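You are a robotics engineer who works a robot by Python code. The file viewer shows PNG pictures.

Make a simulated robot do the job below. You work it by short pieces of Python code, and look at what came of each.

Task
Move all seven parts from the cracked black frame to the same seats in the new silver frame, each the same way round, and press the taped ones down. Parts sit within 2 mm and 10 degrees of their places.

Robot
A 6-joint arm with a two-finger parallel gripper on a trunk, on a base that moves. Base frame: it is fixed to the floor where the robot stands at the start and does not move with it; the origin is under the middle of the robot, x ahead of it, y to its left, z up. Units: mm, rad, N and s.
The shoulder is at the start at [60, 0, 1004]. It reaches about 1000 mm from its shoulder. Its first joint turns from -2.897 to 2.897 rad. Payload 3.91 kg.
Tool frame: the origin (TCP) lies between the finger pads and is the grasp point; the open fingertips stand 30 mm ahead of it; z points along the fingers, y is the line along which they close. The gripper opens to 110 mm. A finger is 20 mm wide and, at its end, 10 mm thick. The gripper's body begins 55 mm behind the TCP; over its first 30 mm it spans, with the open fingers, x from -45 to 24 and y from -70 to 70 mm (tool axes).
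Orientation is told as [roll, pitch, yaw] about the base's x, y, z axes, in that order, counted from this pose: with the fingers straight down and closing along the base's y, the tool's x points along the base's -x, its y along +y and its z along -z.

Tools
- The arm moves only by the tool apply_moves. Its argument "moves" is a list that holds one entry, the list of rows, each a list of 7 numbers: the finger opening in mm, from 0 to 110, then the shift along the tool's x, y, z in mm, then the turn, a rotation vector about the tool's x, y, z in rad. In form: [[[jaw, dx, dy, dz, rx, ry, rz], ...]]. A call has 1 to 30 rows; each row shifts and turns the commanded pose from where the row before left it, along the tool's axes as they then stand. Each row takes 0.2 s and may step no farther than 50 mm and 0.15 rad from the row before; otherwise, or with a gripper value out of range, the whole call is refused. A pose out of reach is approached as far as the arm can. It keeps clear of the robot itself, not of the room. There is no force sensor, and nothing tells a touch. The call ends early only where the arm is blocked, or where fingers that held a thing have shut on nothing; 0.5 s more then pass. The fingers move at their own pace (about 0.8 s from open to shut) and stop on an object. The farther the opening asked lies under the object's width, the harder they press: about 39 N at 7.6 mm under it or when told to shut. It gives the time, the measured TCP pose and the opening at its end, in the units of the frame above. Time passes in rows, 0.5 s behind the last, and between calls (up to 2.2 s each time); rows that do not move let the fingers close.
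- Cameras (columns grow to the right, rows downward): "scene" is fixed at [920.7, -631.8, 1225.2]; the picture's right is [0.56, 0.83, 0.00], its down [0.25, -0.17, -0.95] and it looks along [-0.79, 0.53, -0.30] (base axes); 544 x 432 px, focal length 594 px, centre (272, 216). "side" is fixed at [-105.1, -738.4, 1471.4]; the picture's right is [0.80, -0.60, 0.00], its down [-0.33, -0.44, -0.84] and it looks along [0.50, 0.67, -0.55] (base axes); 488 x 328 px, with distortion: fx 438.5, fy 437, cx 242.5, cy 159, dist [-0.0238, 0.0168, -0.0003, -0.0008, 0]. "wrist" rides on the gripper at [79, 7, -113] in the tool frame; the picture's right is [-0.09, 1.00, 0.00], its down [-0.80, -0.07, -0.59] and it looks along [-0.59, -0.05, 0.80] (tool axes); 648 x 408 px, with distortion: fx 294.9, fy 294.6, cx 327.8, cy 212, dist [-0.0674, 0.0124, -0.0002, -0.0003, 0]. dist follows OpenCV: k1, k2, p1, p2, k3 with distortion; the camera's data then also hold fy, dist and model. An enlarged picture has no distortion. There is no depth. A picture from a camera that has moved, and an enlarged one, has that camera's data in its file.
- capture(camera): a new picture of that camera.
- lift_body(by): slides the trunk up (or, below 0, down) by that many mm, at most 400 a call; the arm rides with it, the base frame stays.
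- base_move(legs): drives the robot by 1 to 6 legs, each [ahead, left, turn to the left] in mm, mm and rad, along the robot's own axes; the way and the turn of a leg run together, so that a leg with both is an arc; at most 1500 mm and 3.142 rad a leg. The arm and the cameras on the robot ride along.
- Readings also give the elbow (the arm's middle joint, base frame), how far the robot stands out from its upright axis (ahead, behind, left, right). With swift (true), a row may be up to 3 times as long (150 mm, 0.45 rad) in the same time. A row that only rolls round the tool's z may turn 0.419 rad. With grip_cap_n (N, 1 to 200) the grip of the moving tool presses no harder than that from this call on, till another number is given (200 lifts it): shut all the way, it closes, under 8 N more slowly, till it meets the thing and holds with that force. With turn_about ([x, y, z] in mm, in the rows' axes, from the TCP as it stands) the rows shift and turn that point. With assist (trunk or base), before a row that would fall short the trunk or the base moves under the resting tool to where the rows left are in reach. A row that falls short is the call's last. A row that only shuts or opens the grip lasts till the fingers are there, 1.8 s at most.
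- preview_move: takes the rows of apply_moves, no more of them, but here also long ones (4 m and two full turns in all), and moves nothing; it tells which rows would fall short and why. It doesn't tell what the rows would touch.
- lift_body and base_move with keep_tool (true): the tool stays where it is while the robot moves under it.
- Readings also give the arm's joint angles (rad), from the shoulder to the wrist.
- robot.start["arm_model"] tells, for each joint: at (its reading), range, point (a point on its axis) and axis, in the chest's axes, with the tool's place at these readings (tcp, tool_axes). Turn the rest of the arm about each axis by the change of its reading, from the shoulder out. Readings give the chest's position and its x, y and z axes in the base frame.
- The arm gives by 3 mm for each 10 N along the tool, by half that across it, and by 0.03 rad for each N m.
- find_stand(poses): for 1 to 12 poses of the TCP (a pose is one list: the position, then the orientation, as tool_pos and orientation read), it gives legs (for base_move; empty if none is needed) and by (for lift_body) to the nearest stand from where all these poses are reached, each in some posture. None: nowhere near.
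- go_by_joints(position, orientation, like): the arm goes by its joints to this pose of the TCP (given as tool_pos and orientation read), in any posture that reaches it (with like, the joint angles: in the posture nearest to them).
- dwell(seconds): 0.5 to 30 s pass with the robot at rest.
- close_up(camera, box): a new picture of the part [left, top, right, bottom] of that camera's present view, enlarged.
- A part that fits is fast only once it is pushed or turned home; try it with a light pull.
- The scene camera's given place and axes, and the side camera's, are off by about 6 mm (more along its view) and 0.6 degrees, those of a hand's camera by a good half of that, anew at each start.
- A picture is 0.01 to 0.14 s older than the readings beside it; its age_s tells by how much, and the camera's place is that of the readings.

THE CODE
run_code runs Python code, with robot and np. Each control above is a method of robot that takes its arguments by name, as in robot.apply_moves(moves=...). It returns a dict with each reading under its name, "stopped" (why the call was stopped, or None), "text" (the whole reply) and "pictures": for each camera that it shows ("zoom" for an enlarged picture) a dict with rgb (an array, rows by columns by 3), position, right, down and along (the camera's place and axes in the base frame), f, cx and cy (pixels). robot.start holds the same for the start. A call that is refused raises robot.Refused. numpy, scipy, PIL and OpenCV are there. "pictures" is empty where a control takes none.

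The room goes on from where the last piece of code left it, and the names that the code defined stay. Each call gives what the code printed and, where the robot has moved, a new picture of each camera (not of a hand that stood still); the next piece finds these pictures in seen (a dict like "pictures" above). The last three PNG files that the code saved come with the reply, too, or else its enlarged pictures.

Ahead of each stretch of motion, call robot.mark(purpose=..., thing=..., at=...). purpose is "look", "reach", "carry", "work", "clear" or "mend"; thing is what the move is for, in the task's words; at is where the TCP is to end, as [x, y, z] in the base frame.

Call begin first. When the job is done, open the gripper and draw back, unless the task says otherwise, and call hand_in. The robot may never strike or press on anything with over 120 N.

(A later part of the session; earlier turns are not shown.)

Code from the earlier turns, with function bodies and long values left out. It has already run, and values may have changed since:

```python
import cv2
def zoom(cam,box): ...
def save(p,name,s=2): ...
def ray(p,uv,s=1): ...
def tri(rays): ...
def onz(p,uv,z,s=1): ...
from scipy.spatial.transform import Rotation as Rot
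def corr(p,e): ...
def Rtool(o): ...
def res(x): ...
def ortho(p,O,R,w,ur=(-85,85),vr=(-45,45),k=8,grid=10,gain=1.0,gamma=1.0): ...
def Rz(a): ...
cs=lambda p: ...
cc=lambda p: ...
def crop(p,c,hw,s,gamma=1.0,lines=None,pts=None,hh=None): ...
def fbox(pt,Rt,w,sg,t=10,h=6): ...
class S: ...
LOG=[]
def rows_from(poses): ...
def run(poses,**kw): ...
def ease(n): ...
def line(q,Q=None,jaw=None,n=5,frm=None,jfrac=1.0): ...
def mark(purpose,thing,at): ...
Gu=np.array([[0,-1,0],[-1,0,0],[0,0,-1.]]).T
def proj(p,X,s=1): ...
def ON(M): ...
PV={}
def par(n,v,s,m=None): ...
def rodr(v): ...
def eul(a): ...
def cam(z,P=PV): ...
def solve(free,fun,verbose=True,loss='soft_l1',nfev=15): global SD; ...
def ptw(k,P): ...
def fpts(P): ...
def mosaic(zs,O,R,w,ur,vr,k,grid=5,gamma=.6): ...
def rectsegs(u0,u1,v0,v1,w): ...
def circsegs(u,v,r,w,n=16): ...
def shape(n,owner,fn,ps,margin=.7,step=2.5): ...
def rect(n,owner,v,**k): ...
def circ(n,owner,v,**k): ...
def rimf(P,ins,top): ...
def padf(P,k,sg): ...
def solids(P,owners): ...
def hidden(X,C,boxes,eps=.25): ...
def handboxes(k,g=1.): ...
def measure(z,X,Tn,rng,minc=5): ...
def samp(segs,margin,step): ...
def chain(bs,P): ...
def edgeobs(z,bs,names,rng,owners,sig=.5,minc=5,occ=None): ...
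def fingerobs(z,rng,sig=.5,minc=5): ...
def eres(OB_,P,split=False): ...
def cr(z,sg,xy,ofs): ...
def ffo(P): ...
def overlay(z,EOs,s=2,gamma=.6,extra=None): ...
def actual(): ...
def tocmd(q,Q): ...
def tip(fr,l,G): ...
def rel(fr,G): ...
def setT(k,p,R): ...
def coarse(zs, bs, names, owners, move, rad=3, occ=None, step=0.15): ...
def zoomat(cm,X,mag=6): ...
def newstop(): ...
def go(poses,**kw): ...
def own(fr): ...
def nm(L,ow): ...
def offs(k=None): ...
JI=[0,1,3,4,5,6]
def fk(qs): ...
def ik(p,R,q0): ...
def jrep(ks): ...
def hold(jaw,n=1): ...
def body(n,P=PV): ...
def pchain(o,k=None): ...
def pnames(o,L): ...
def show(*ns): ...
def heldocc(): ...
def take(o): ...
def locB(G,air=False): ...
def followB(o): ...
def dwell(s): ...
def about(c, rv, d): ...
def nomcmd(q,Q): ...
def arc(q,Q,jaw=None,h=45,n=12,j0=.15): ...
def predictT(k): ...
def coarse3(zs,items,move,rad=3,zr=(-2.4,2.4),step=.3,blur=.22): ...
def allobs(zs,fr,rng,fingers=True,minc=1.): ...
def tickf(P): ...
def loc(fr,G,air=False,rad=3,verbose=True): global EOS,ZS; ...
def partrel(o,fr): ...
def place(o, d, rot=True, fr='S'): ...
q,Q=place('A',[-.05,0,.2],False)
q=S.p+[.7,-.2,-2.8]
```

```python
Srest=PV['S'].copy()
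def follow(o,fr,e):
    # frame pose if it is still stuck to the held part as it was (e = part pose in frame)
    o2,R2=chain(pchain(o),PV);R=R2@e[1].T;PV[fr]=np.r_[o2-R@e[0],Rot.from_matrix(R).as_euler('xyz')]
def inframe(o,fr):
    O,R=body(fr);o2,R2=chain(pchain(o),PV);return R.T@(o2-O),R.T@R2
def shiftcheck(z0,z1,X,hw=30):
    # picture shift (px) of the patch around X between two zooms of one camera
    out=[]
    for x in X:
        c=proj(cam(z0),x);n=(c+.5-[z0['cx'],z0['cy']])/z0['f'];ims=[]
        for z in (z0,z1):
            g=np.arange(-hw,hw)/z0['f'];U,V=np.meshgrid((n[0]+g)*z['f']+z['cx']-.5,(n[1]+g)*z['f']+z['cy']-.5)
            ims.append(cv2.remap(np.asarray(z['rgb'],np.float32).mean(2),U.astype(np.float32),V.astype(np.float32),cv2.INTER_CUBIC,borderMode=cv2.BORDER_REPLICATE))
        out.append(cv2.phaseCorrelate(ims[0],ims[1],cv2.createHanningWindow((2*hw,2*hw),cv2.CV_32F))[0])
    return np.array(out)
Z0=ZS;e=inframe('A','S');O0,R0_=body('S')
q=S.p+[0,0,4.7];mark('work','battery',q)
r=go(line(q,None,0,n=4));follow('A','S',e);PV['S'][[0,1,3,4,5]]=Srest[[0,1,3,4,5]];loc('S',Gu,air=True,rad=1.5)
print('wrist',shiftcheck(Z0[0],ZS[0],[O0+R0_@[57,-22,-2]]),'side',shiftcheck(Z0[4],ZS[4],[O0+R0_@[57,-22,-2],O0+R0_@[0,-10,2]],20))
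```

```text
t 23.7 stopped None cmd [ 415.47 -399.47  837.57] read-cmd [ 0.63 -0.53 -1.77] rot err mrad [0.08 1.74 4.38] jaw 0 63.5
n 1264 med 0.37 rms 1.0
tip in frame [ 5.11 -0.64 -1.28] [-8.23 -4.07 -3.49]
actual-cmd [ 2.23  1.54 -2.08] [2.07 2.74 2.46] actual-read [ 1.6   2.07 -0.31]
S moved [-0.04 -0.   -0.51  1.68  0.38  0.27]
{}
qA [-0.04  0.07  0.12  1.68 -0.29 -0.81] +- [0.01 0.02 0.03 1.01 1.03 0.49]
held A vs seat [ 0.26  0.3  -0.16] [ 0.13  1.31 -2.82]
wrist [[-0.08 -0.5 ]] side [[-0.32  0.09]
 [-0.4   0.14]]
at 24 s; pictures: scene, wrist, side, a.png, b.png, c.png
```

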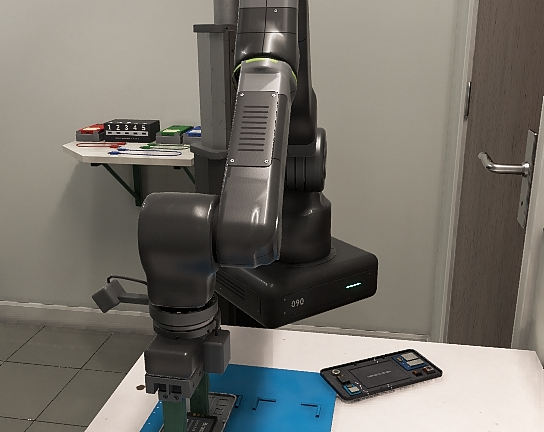

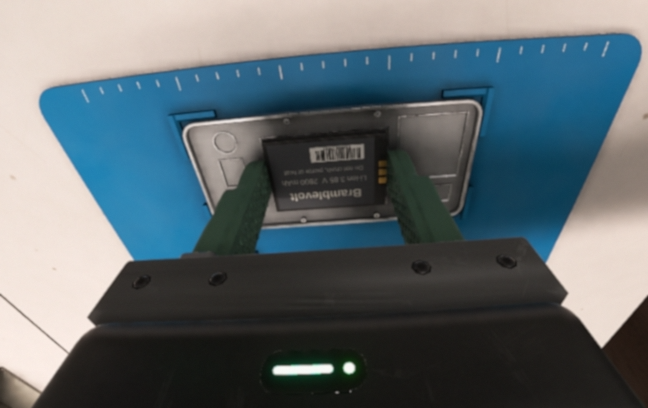

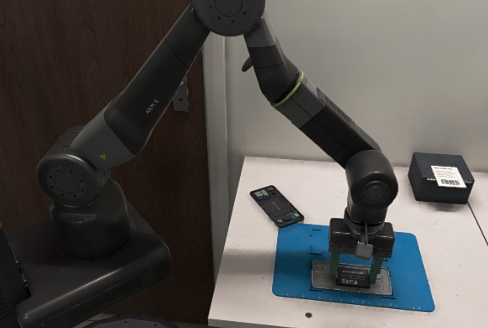

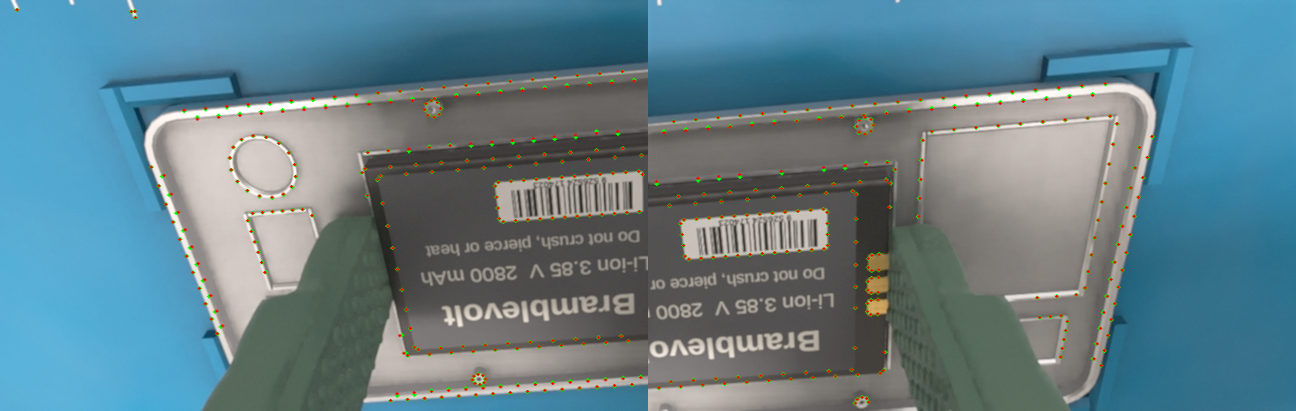

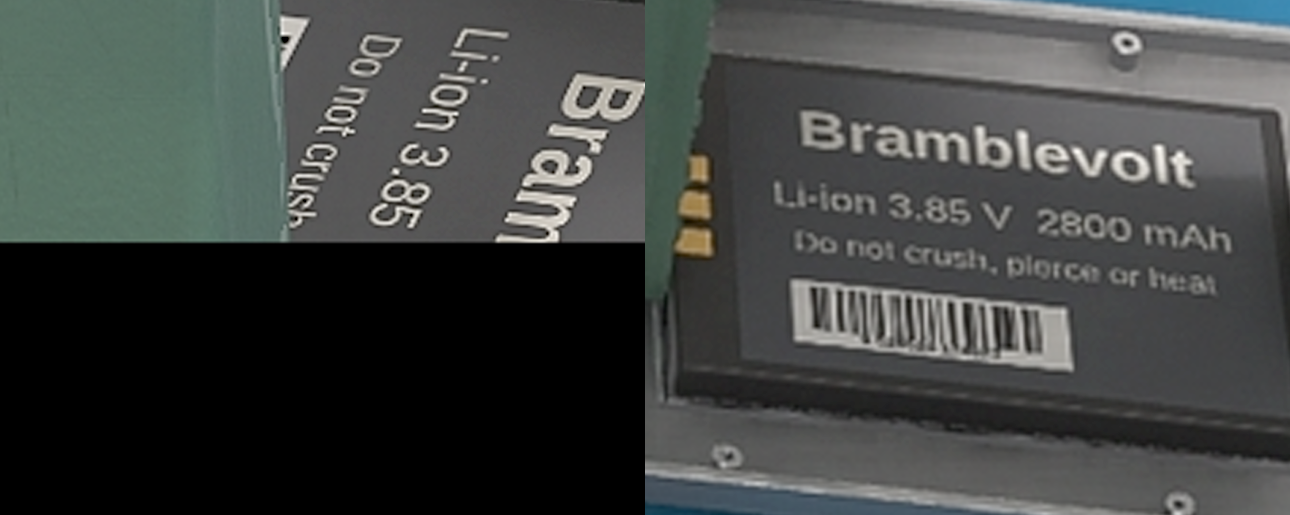

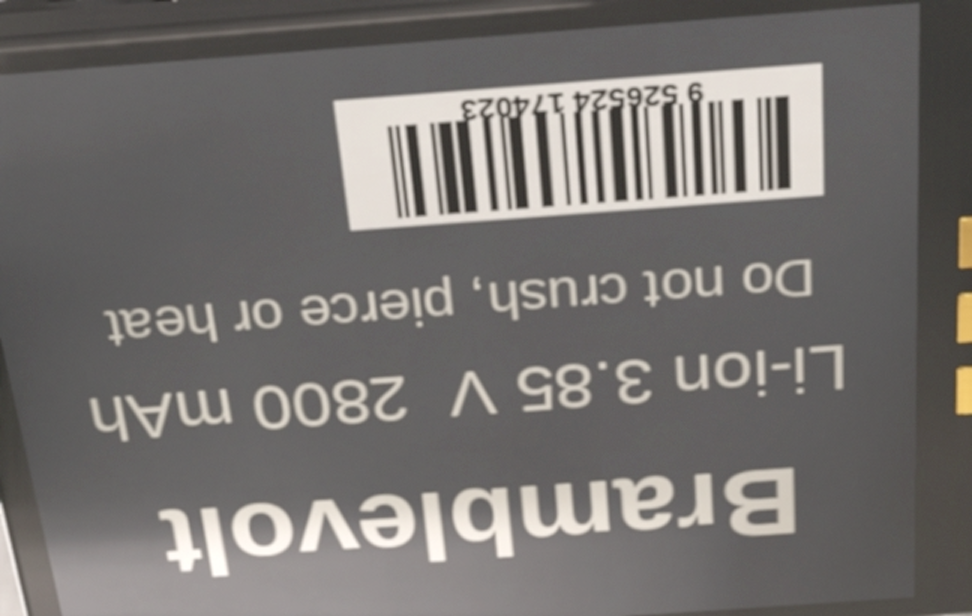

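```python
Z0=ZS;O0,R0_=body('S')
q=S.p+[0,0,.8]
r=go(line(q,None,0,n=2));PV['T%d'%len(LOG)][2]-=.6;loc('S',Gu,air=True,rad=1.5);print(PV['S']-Srest)
print('wrist',shiftcheck(Z0[0],ZS[0],[O0+R0_@[57,-22,-2]]),'side',shiftcheck(Z0[4],ZS[4],[O0+R0_@[57,-22,-2],O0+R0_@[0,-10,2]],20))
```

```text
t 24.2 stopped None cmd [ 415.47 -399.47  838.37] read-cmd [ 0.73  0.37 -2.07] rot err mrad [0.08 1.74 4.38] jaw 0 63.5
n 1260 med 0.37 rms 0.99
tip in frame [ 5.04 -0.33 -0.72] [-8.22 -5.88 -0.83]
actual-cmd [ 2.6   2.17 -2.46] [-0.12  2.13  3.3 ] actual-read [ 1.87  1.8  -0.38]
S moved [ 0.22  0.29 -0.14 -1.12 -0.18 -1.82]
{}
qA [-0.04  0.07  0.11  1.61  0.69 -0.56] +- [0.01 0.02 0.03 1.04 1.03 0.49]
held A vs seat [0.19 0.62 0.39] [0.07 0.49 0.09]
[ 0.18  0.29 -0.    0.    0.   -0.  ]
wrist [[ 0.57 -3.22]] side [[ 0.09 -0.32]
 [ 0.22 -1.42]]
at 24 s; pictures: scene, wrist, side, a.png, b.png, c.png
```

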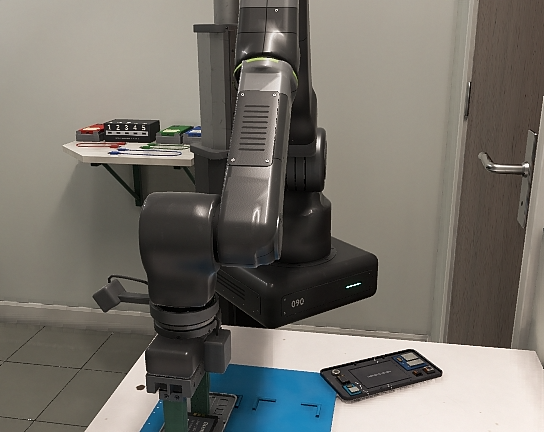

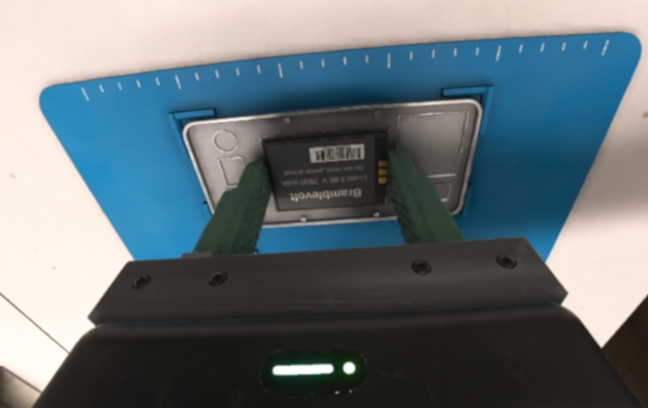

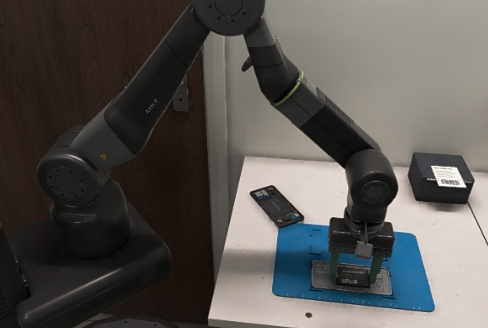

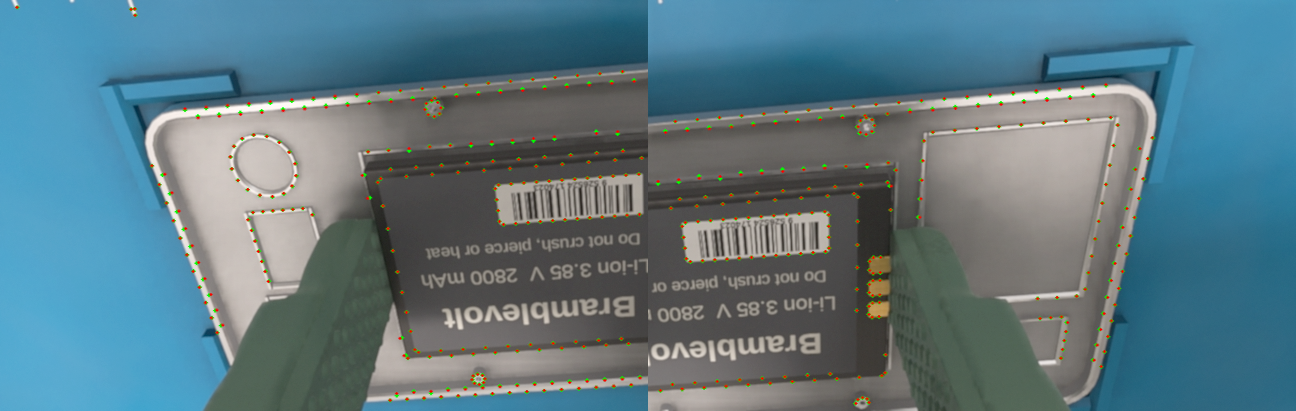

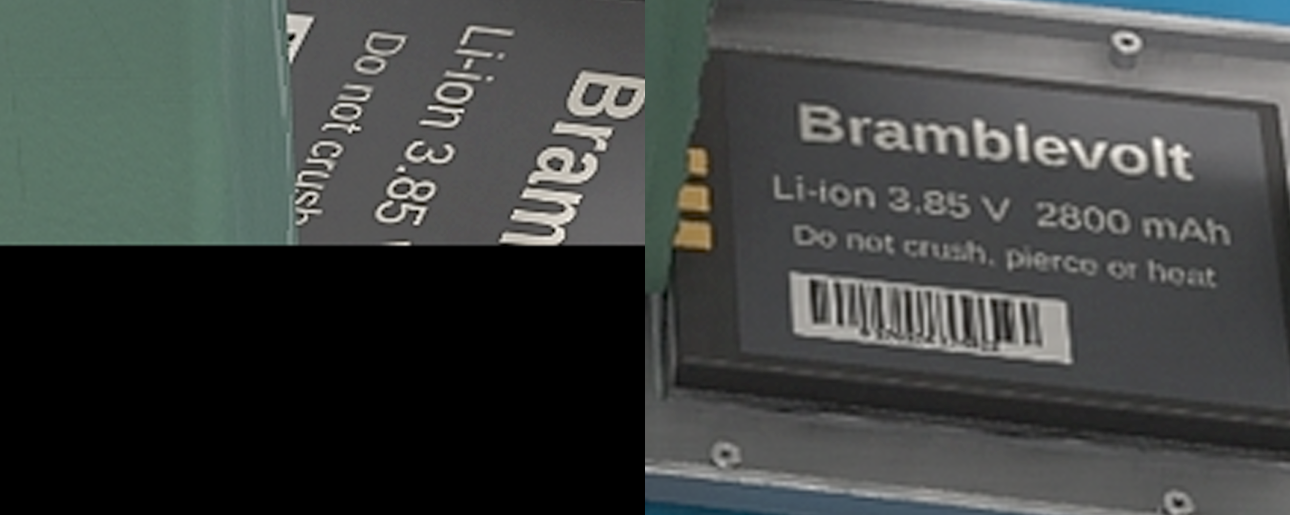

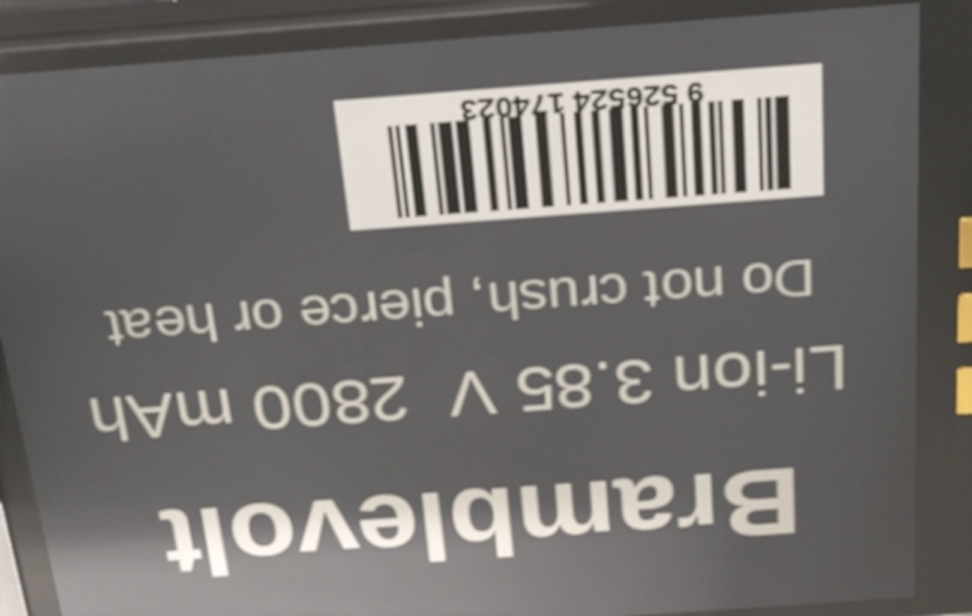

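```python
PV['S'][2:5]=Srest[2:5]
q,Q=place('A',[0,0,2.0],False);mark('work','battery',q)
q=q+[0,0,-.8];top=q+[0,0,8]
ps=line(top,None,0,n=3);ps+=line(q,None,0,n=3,frm=ps[-1])
r=go(ps,grip_cap_n=15);loc('S',Gu)
```

```text
t 25.8 stopped None cmd [ 414.89 -399.77  839.18] read-cmd [ 1.31  0.47 -0.88] rot err mrad [0.08 1.74 4.38] jaw 0 63.5
n 1287 med 0.39 rms 0.91
tip in frame [ 4.57 -1.45  1.41] [-7.96 -4.77 -1.15]
actual-cmd [ 2.13  2.01 -1.13] [0.32 2.93 1.83] actual-read [ 0.83  1.55 -0.25]
S moved [ 0.06  0.03 -0.    0.04 -0.04 -1.15]
{}
qA [-0.04  0.04  0.17  1.05  0.1  -0.45] +- [0.01 0.02 0.03 1.   1.03 0.5 ]
held A vs seat [-0.27 -0.53  2.59] [-0.23  1.02 -0.11]
at 26 s; pictures: scene, wrist, side, a.png, b.png, c.png
```

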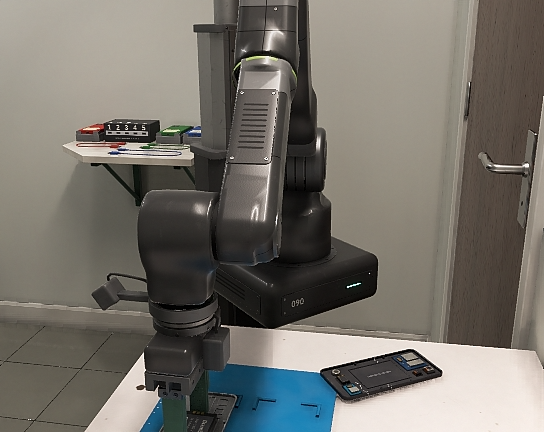

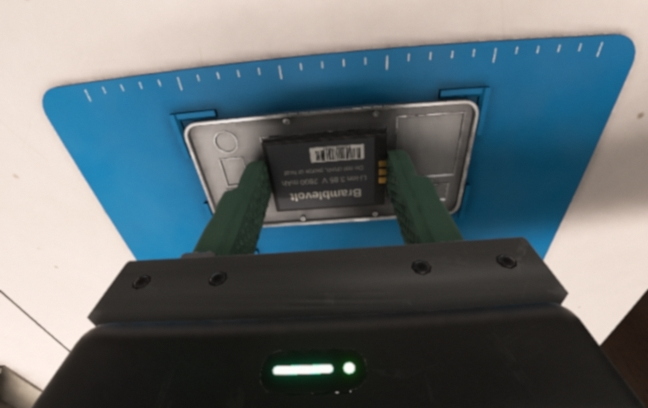

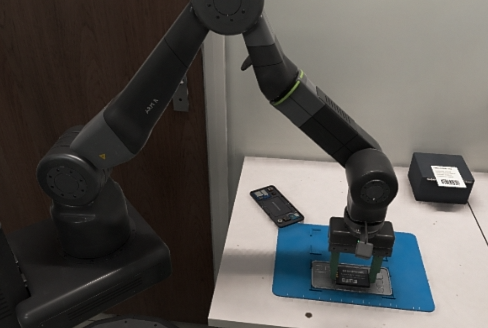

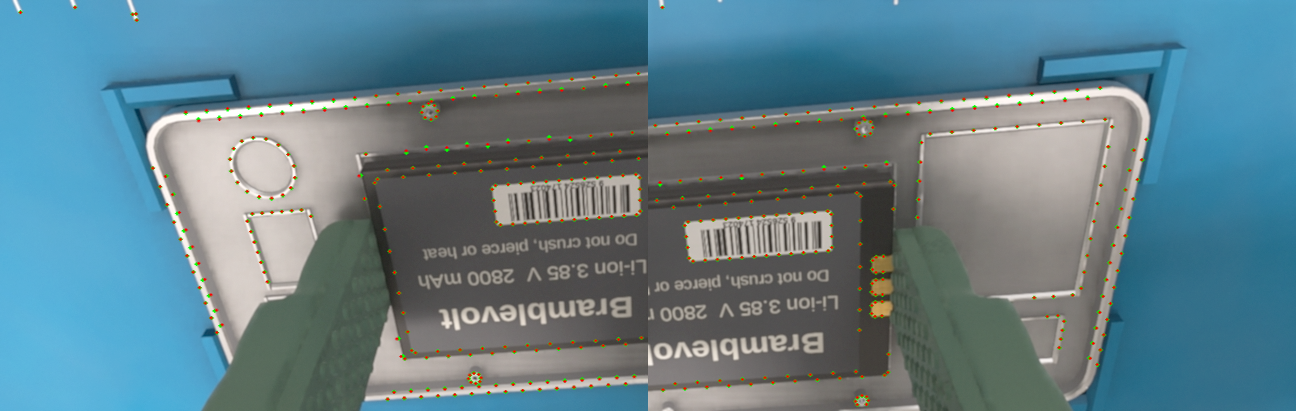

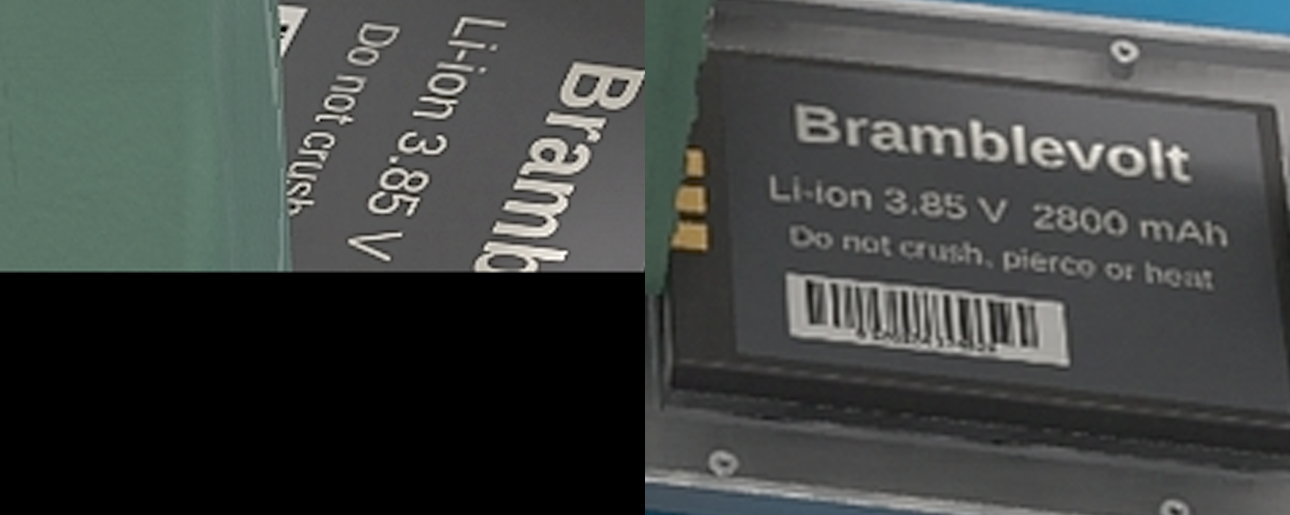

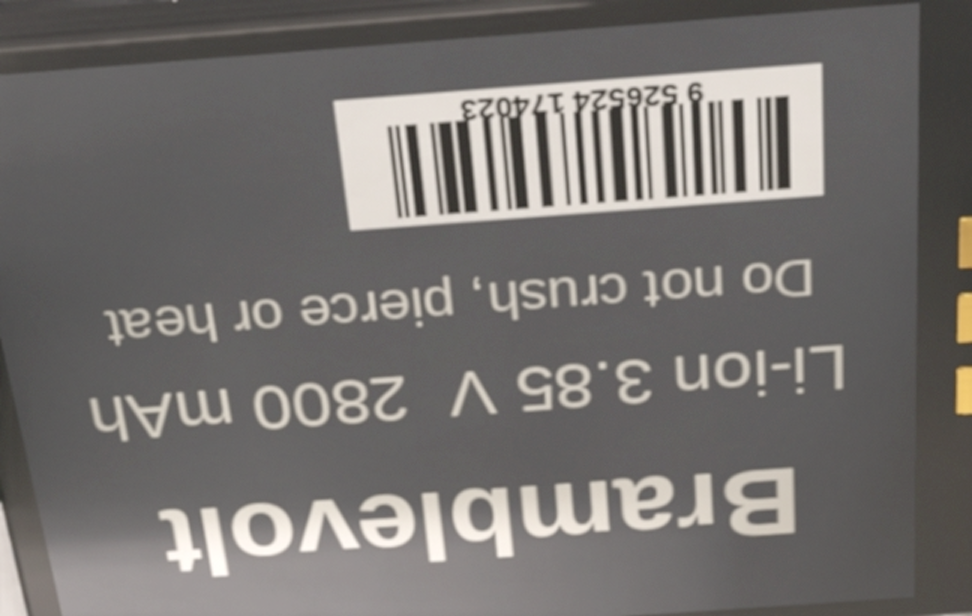

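```python
q,Q=place('A',[0,0,.15],False)
r=go(line(q,Q,0,n=2));loc('S',Gu)
e,_=partrel('A','S')
if abs(e[0])<.45 and abs(e[1])<.45:
    q,Q=place('A',[e[0]/2,e[1]/2,-6],False);mark('work','battery',q)
    r=go(line(q,None,0,n=5)+[(q,S.R,0)]*14);loc('S',Gu)
```

```text
t 26.5 stopped None cmd [ 415.47 -399.59  836.74] read-cmd [ 0.33 -0.31 -0.24] rot err mrad [0.08 1.74 4.38] jaw 0 63.5
n 1267 med 0.4 rms 0.93
tip in frame [ 4.99 -1.47 -0.25] [-8.64 -4.69 -0.8 ]
actual-cmd [ 1.85  1.54 -0.35] [-0.11  3.41  2.28] actual-read [ 1.52  1.85 -0.11]
S moved [-0.01  0.   -0.    0.04 -0.05  0.1 ]
{}
qA [-0.04  0.03  0.17  0.94  0.6  -0.42] +- [0.01 0.02 0.03 1.01 1.04 0.49]
held A vs seat [ 0.14 -0.56  0.93] [-1.03  1.6   0.27]
at 27 s; pictures: scene, wrist, side, a.png, b.png, c.png
```

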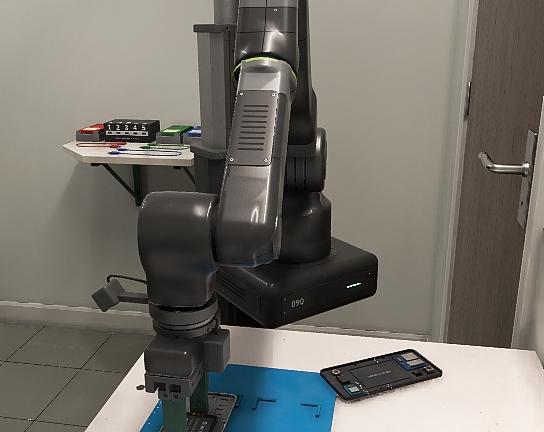

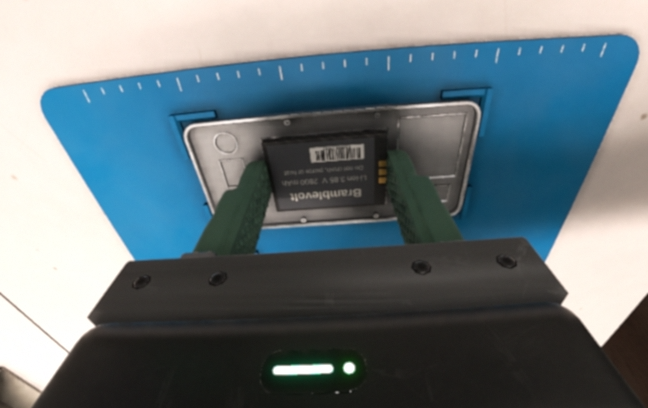

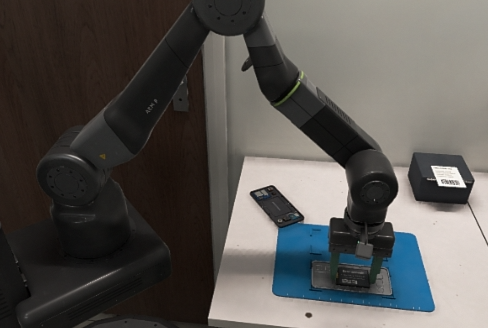

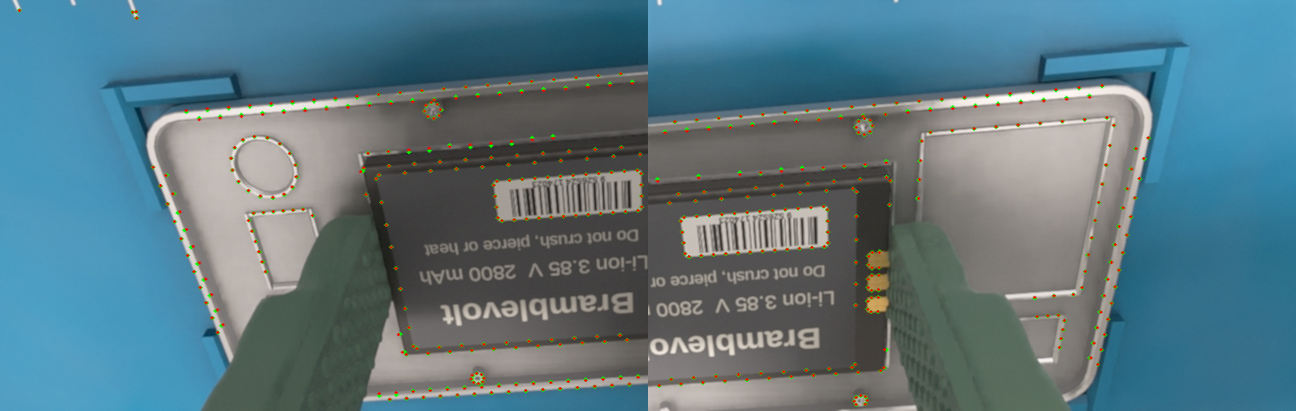

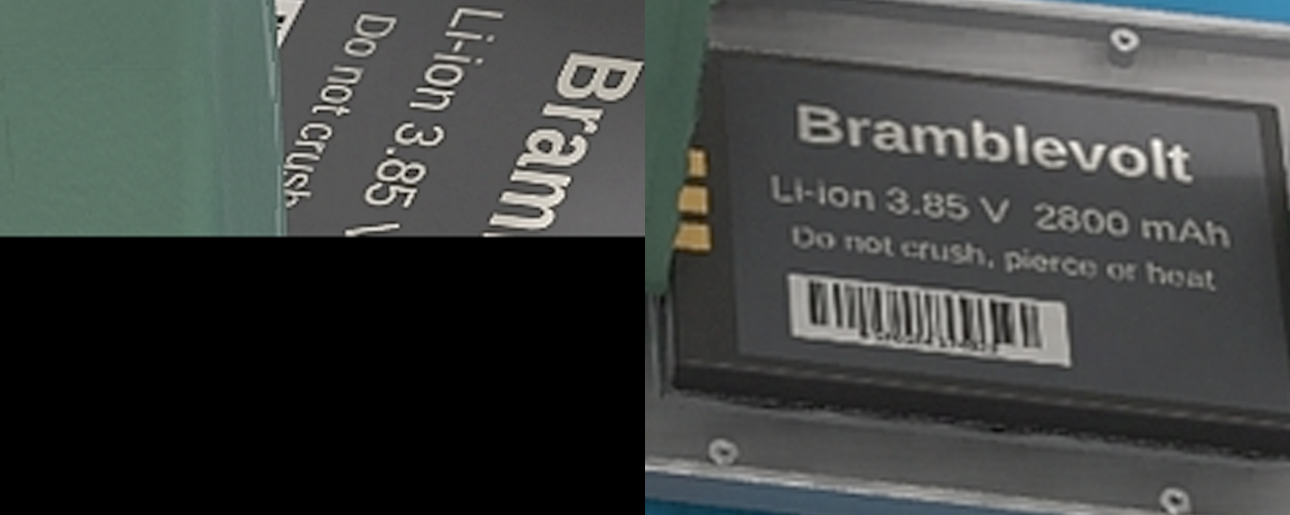

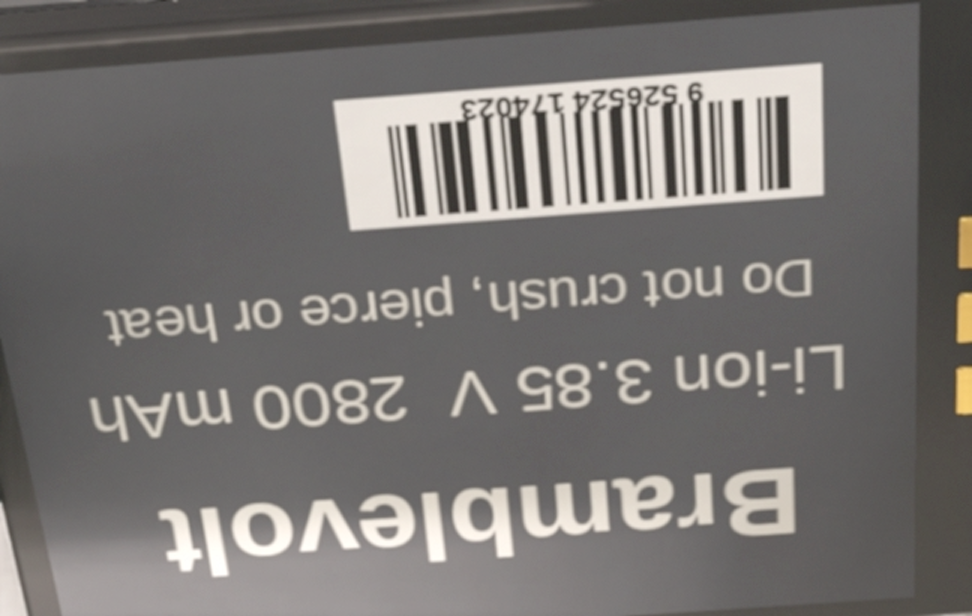

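```python
def jrep(ks):
    prev=None
    for k in ks:
        c=LOG[k-1];qr=np.array(c[3]['joint angles'])[JI];qc=ik(c[0],c[1],qr);qa=ik(*body('T%d'%k),qr);p,R=body('T%d'%k)
        print(k,c[3]['time'],'dcmd',None if prev is None else np.round((qc-prev)*1000,1),' act-cmd',np.round((qa-qc)*1000,1),' read-cmd',np.round((qr-qc)*1000,1),'xyz',p-c[0],'chest',c[3]['chest position'],np.round(np.array(c[3]['chest axes'])[2,:2]*1000,1));prev=qc
np.set_printoptions(linewidth=250);jrep(range(1,len(LOG)+1))
```

```text
1 4.8 dcmd None  act-cmd [-8.4  4.1  0.3  1.  -7.4  8.3]  read-cmd [-4.9 -0.5  2.8  0.3 -6.9  4.1] xyz [ 2.08  3.23 -1.76] chest [-0.3, -0.6, 1003.1] [ 0.8 -0.3]
2 6.5 dcmd [   6.2  134.5   23.5   -9.8 -155.     2.7]  act-cmd [-5.7  1.4 -5.3  7.1  0.7  1.8]  read-cmd [-2.1  0.   0.3  3.  -1.9 -0.6] xyz [2.91 2.66 0.04] chest [-0.1, -0.7, 1003.1] [ 1.  -0.4]
3 7.3 dcmd [ -1.9  10.8   5.6  -5.1 -16.5   4.8]  act-cmd [-8.   2.4 -1.6 -2.2  2.9 14. ]  read-cmd [-3.2  1.2  1.6 -5.9 -0.5  8.6] xyz [ 1.04  2.78 -0.59] chest [-0.1, -0.7, 1003.1] [ 1.  -0.4]
4 7.8 dcmd [-0.1  7.1 -1.8 -0.3 -5.3  0.5]  act-cmd [-6.8  2.9 -1.  -2.5  0.9 13.1]  read-cmd [-2.1  1.1  2.5 -5.5 -1.2  8.1] xyz [ 0.88  2.31 -0.91] chest [0.0, -0.7, 1003.1] [ 1.1 -0.4]
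5 8.9 dcmd [-1.2 -0.1  0.2 -0.  -0.1  1.3]  act-cmd [-6.4  4.2 -2.  -1.6  3.  12.8]  read-cmd [-1.8  1.2  2.2 -3.5  1.   6.8] xyz [ 0.71  2.27 -1.3 ] chest [0.0, -0.7, 1003.1] [ 1.1 -0.4]
6 10.0 dcmd [ -0.3 -11.9  -1.6   0.9  13.4  -0.8]  act-cmd [-6.6  5.9 -0.9 -5.2 -0.7 16.2]  read-cmd [-1.5  4.  -0.2 -4.4 -0.5  7.6] xyz [ 0.74  1.94 -2.01] chest [-0.1, -0.7, 1003.1] [ 1.  -0.4]
7 14.0 dcmd [ 0.  0.  0. -0. -0. -0.]  act-cmd [-8.   7.6 -3.3 -3.3  0.9 15.6]  read-cmd [-3.5  4.  -0.2 -4.4 -0.5  7.6] xyz [ 1.54  2.61 -2.38] chest [0.0, -0.7, 1003.1] [ 1.1 -0.4]
8 15.6 dcmd [ -38.8    6.9   28.8 -127.9  -25.3  146.6]  act-cmd [ -2.8   1.8   9.2  -7.4 -28.5  17. ]  read-cmd [ 2.3 -0.9  2.   3.5 -4.2 -1. ] xyz [ 1.52  1.05 -1.97] chest [-0.1, -0.6, 1003.1] [ 1.  -0.3]
9 19.2 dcmd [  585.    160.9  -441.1   175.6   265.4 -1697.6]  act-cmd [-4.1  2.4 -1.2  0.5  0.9 -0.3]  read-cmd [-1.7  0.2 -1.9 -3.   2.4 -1.4] xyz [ 1.68  1.51 -0.99] chest [0.9, -0.7, 1003.5] [ 0.9 -1.4]
10 20.1 dcmd [ -3.9   8.7   9.3 -10.4 -23.4  18.1]  act-cmd [-6.   2.7 -1.1 -3.1 -0.   5.7]  read-cmd [-2.8 -1.5  1.8 -2.7 -0.1  1.5] xyz [ 2.22  1.63 -1.05] chest [1.0, -0.7, 1003.5] [ 1.  -1.4]
11 20.8 dcmd [ 0.7  3.9  1.4 -0.  -5.4 -0.6]  act-cmd [-6.4  1.4 -2.8 -3.   2.2  5.9]  read-cmd [-2.5 -1.4 -1.7 -2.6  1.2  2.1] xyz [2.82 1.41 0.06] chest [1.0, -0.7, 1003.5] [ 1.  -1.4]
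12 21.1 dcmd [ 0.5 -0.3  2.1 -0.  -1.9 -0.5]  act-cmd [-6.6  2.4 -4.  -2.5  2.2  5.7]  read-cmd [-3.  -1.1 -1.8 -2.6  3.1  0.6] xyz [ 3.27  1.31 -0.24] chest [1.0, -0.7, 1003.6] [ 1.  -1.4]
13 22.8 dcmd [-0.6  5.9 -1.5 -0.  -4.5  0.6]  act-cmd [-5.1 -3.4 -2.6 -0.8  7.8  4. ]  read-cmd [-0.4 -6.1 -4.4 -1.6  9.6 -1.1] xyz [2.17 1.52 2.44] chest [0.5, -0.2, 1003.6] [ 0.5 -0.9]
14 23.7 dcmd [ 0.  -8.4 -1.1  0.1  9.5 -0.1]  act-cmd [-5.1  5.3 -3.  -0.3  1.1  2.8]  read-cmd [-3.4  1.3  0.7 -2.6  0.1  2. ] xyz [ 2.23  1.54 -2.08] chest [1.0, -0.8, 1003.4] [ 1.  -1.4]
15 24.2 dcmd [ 0.  -1.4 -0.2  0.   1.6 -0. ]  act-cmd [-6.9  5.  -0.4 -2.1 -3.   5. ]  read-cmd [-3.4  0.7  0.9 -2.7 -1.5  2.1] xyz [ 2.6   2.17 -2.46] chest [1.0, -0.7, 1003.5] [ 1.  -1.4]
16 25.8 dcmd [ 1.1 -1.7  0.3  0.   1.3 -1.2]  act-cmd [-6.2  2.6 -0.6 -2.3  0.5  5.9]  read-cmd [-3.6 -1.6  0.6 -2.7  1.1  1.2] xyz [ 2.13  2.01 -1.13] chest [1.0, -0.7, 1003.5] [ 1.  -1.4]
17 26.5 dcmd [-1.   4.7 -0.2 -0.  -4.5  1. ]  act-cmd [-5.4  1.5 -1.2 -3.2  2.3  5.2]  read-cmd [-2.6 -2.3  0.8 -2.6  1.6  0.2] xyz [ 1.85  1.54 -0.35] chest [1.0, -0.7, 1003.5] [ 1.  -1.4]
at 27 s; pictures: none, as the robot has not moved
```

```python
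q,Q=place('A',[.05,.2,.4],False)
r=go(line(q,Q,0,n=1));loc('S',Gu)
e,_=partrel('A','S')
if abs(e[0])<.42 and abs(e[1])<.42 and e[2]<.5:
    q,Q=place('A',[e[0],e[1],-5.6],False);mark('work','battery',q)
    r=go(line(q,None,0,n=5)+[(q,S.R,0)]*14);loc('S',Gu)
```

```text
t 27.0 stopped None cmd [ 415.94 -398.99  836.21] read-cmd [ 0.76 -0.71 -0.01] rot err mrad [0.08 1.74 4.38] jaw 0 63.5
n 1272 med 0.38 rms 1.02
tip in frame [ 4.97 -1.51 -0.58] [-7.76 -4.1  -0.7 ]
actual-cmd [ 1.32  0.88 -0.15] [0.92 3.16 2.44] actual-read [ 0.56  1.6  -0.14]
S moved [-0.01 -0.01 -0.    0.02 -0.04  0.06]
{}
qA [-0.03  0.05  0.13  0.92  0.18 -0.57] +- [0.01 0.02 0.03 1.   1.03 0.49]
held A vs seat [ 0.13 -0.59  0.56] [-0.17  1.77  0.22]
at 27 s; pictures: scene, wrist, side, a.png, b.png, c.png
```

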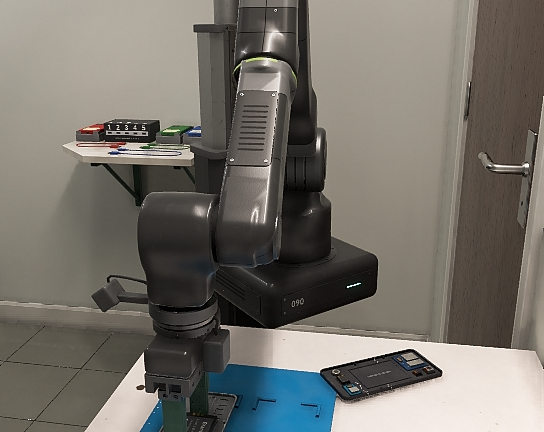

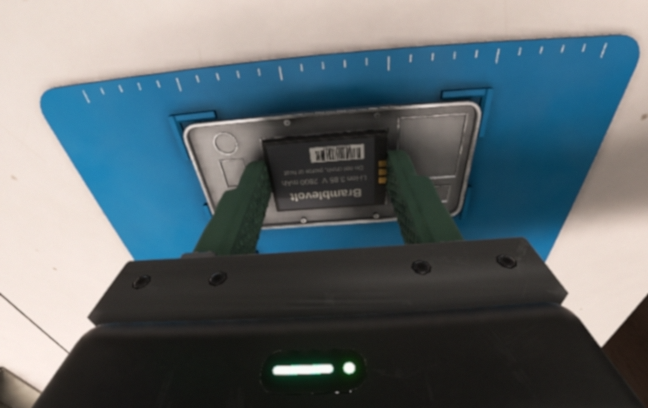

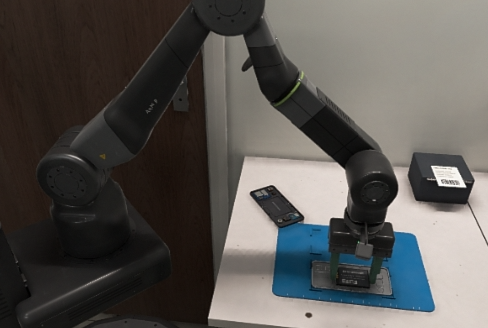

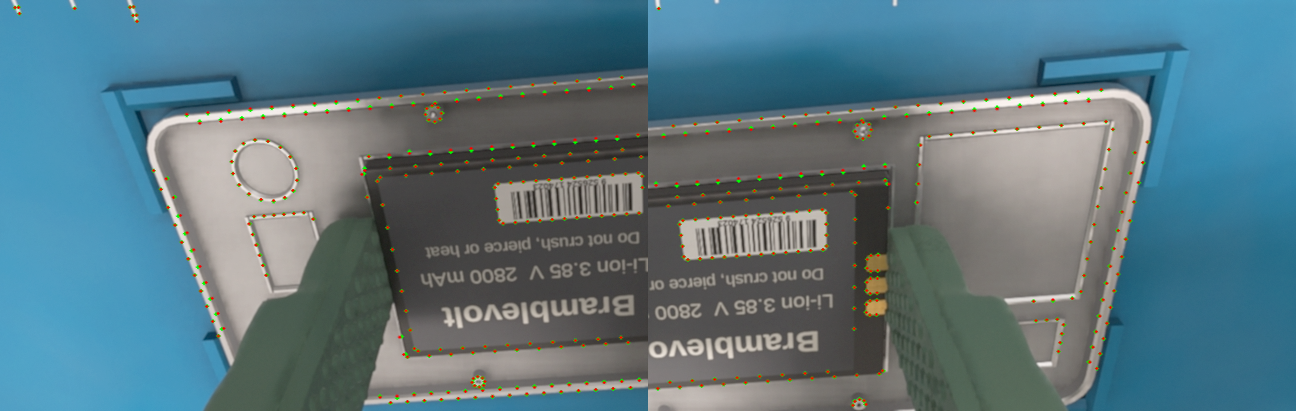

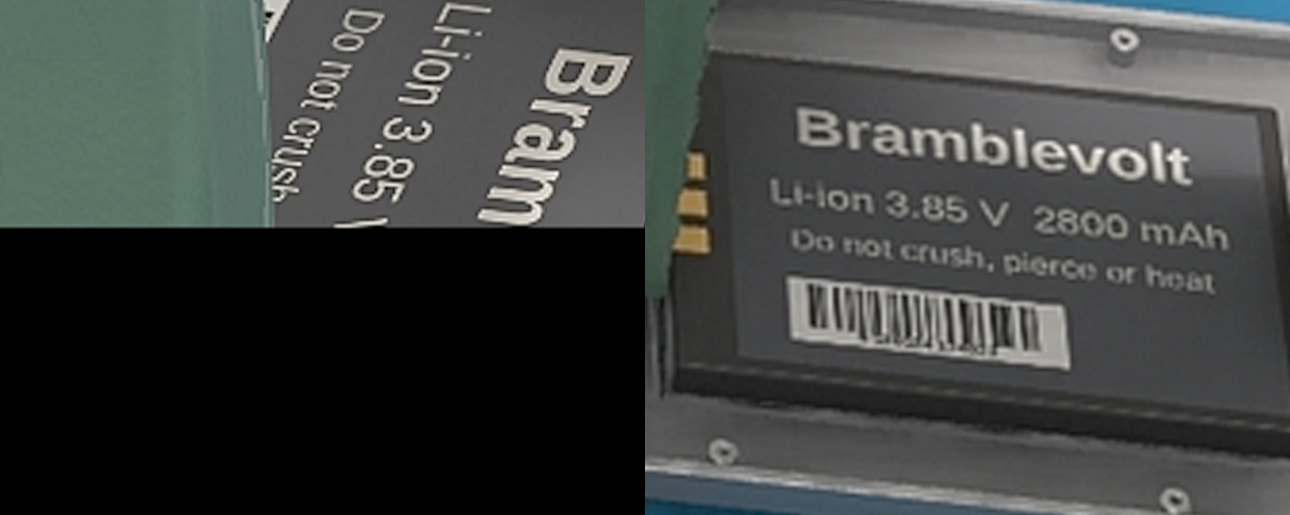

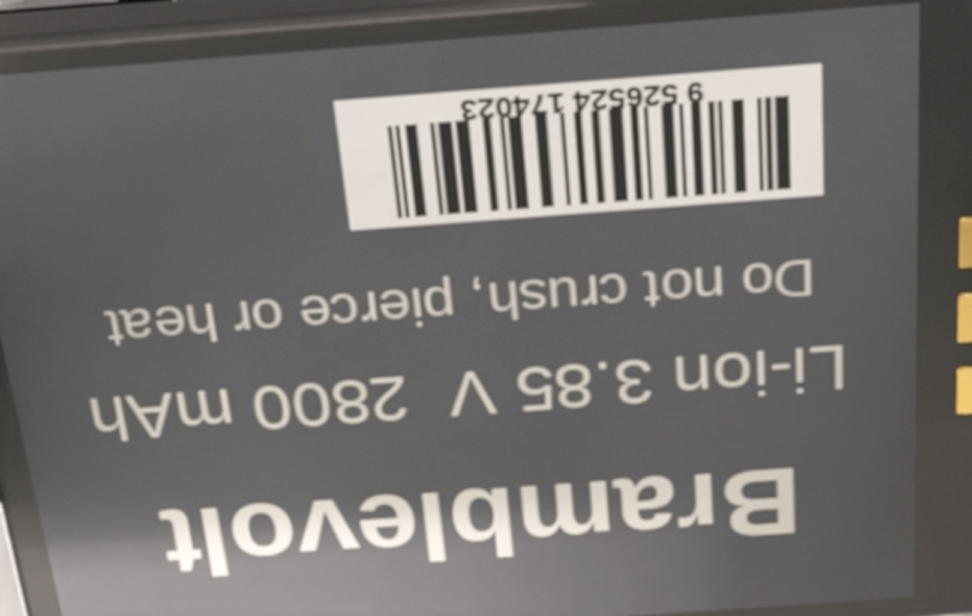

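```python
q,Q=place('A',[.1,.15,.2],False)
r=go(line(q,Q,0,n=1));loc('S',Gu)
e,_=partrel('A','S')
if abs(e[0])<.42 and abs(e[1])<.42 and e[2]<.5:
    q,Q=place('A',[e[0],e[1],-5.6],False);mark('work','battery',q)
    r=go(line(q,None,0,n=5)+[(q,S.R,0)]*14);loc('S',Gu)
jrep(range(17,len(LOG)+1))
```

```text
t 27.3 stopped None cmd [ 416.44 -398.44  835.85] read-cmd [ 0.36 -1.16  0.25] rot err mrad [0.79 2.44 4.37] jaw 0 63.5
n 1252 med 0.38 rms 0.96
tip in frame [ 4.98 -0.94 -1.24] [-8.62 -4.09 -0.57]
actual-cmd [ 1.28  0.86 -0.44] [0.38 3.78 2.74] actual-read [ 0.92  2.02 -0.69]
S moved [0.04 0.11 0.01 0.05 0.04 0.17]
{}
qA [-0.04  0.04  0.16  1.49  0.45 -0.31] +- [0.01 0.02 0.03 1.03 1.03 0.5 ]
held A vs seat [ 0.13 -0.02 -0.06] [-0.46  2.05  0.6 ]
t 31.2 stopped None cmd [ 416.44 -398.44  830.31] read-cmd [ 0.76 -0.86  5.69] rot err mrad [-0.62  2.44  5.38] jaw 0 63.5
n 1260 med 0.42 rms 0.91
tip in frame [ 4.96 -0.76 -1.34] [-8.95 -4.78  0.78]
actual-cmd [1.66 1.15 4.99] [-0.38  3.47  5.07] actual-read [ 0.9  2.  -0.7]
S moved [ 0.26  0.11 -0.    0.02 -0.07  0.98]
{}
qA [-0.04  0.04  0.17  1.44 -0.26 -0.64] +- [0.01 0.02 0.03 1.   1.02 0.48]
held A vs seat [ 0.12  0.17 -0.16] [-0.84  0.66  1.62]
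17 26.5 dcmd None  act-cmd [-5.4  1.5 -1.2 -3.2  2.3  5.2]  read-cmd [-2.6 -2.3  0.8 -2.6  1.6  0.2] xyz [ 1.85  1.54 -0.35] chest [1.0, -0.7, 1003.5] [ 1.  -1.4]
18 27.0 dcmd [-1.4  0.7  0.6 -0.  -1.3  1.5]  act-cmd [-3.4  1.5 -2.4 -1.9  3.9  2.2]  read-cmd [-1.1 -1.   0.2 -2.6  3.   0.7] xyz [ 1.32  0.88 -0.15] chest [0.9, -0.7, 1003.6] [ 0.9 -1.4]
19 27.3 dcmd [-1.4  0.5  0.3 -0.  -0.9  1.4]  act-cmd [-3.7  2.  -2.1 -3.   3.2  2.9]  read-cmd [-0.7 -1.6 -0.1 -2.6  3.8 -0.7] xyz [ 1.28  0.86 -0.44] chest [0.8, -0.7, 1003.6] [ 0.8 -1.4]
20 31.2 dcmd [ -0.    9.9   1.2  -0.1 -11.2   0.1]  act-cmd [-4.7 -7.9 -2.8 -3.4 13.1  1.8]  read-cmd [-0.7 -8.5 -5.3 -4.5 15.  -2.8] xyz [1.66 1.15 4.99] chest [-0.0, -0.3, 1003.6] [ 0.2 -0.8]
at 31 s; pictures: scene, wrist, side, a.png, b.png, c.png
```

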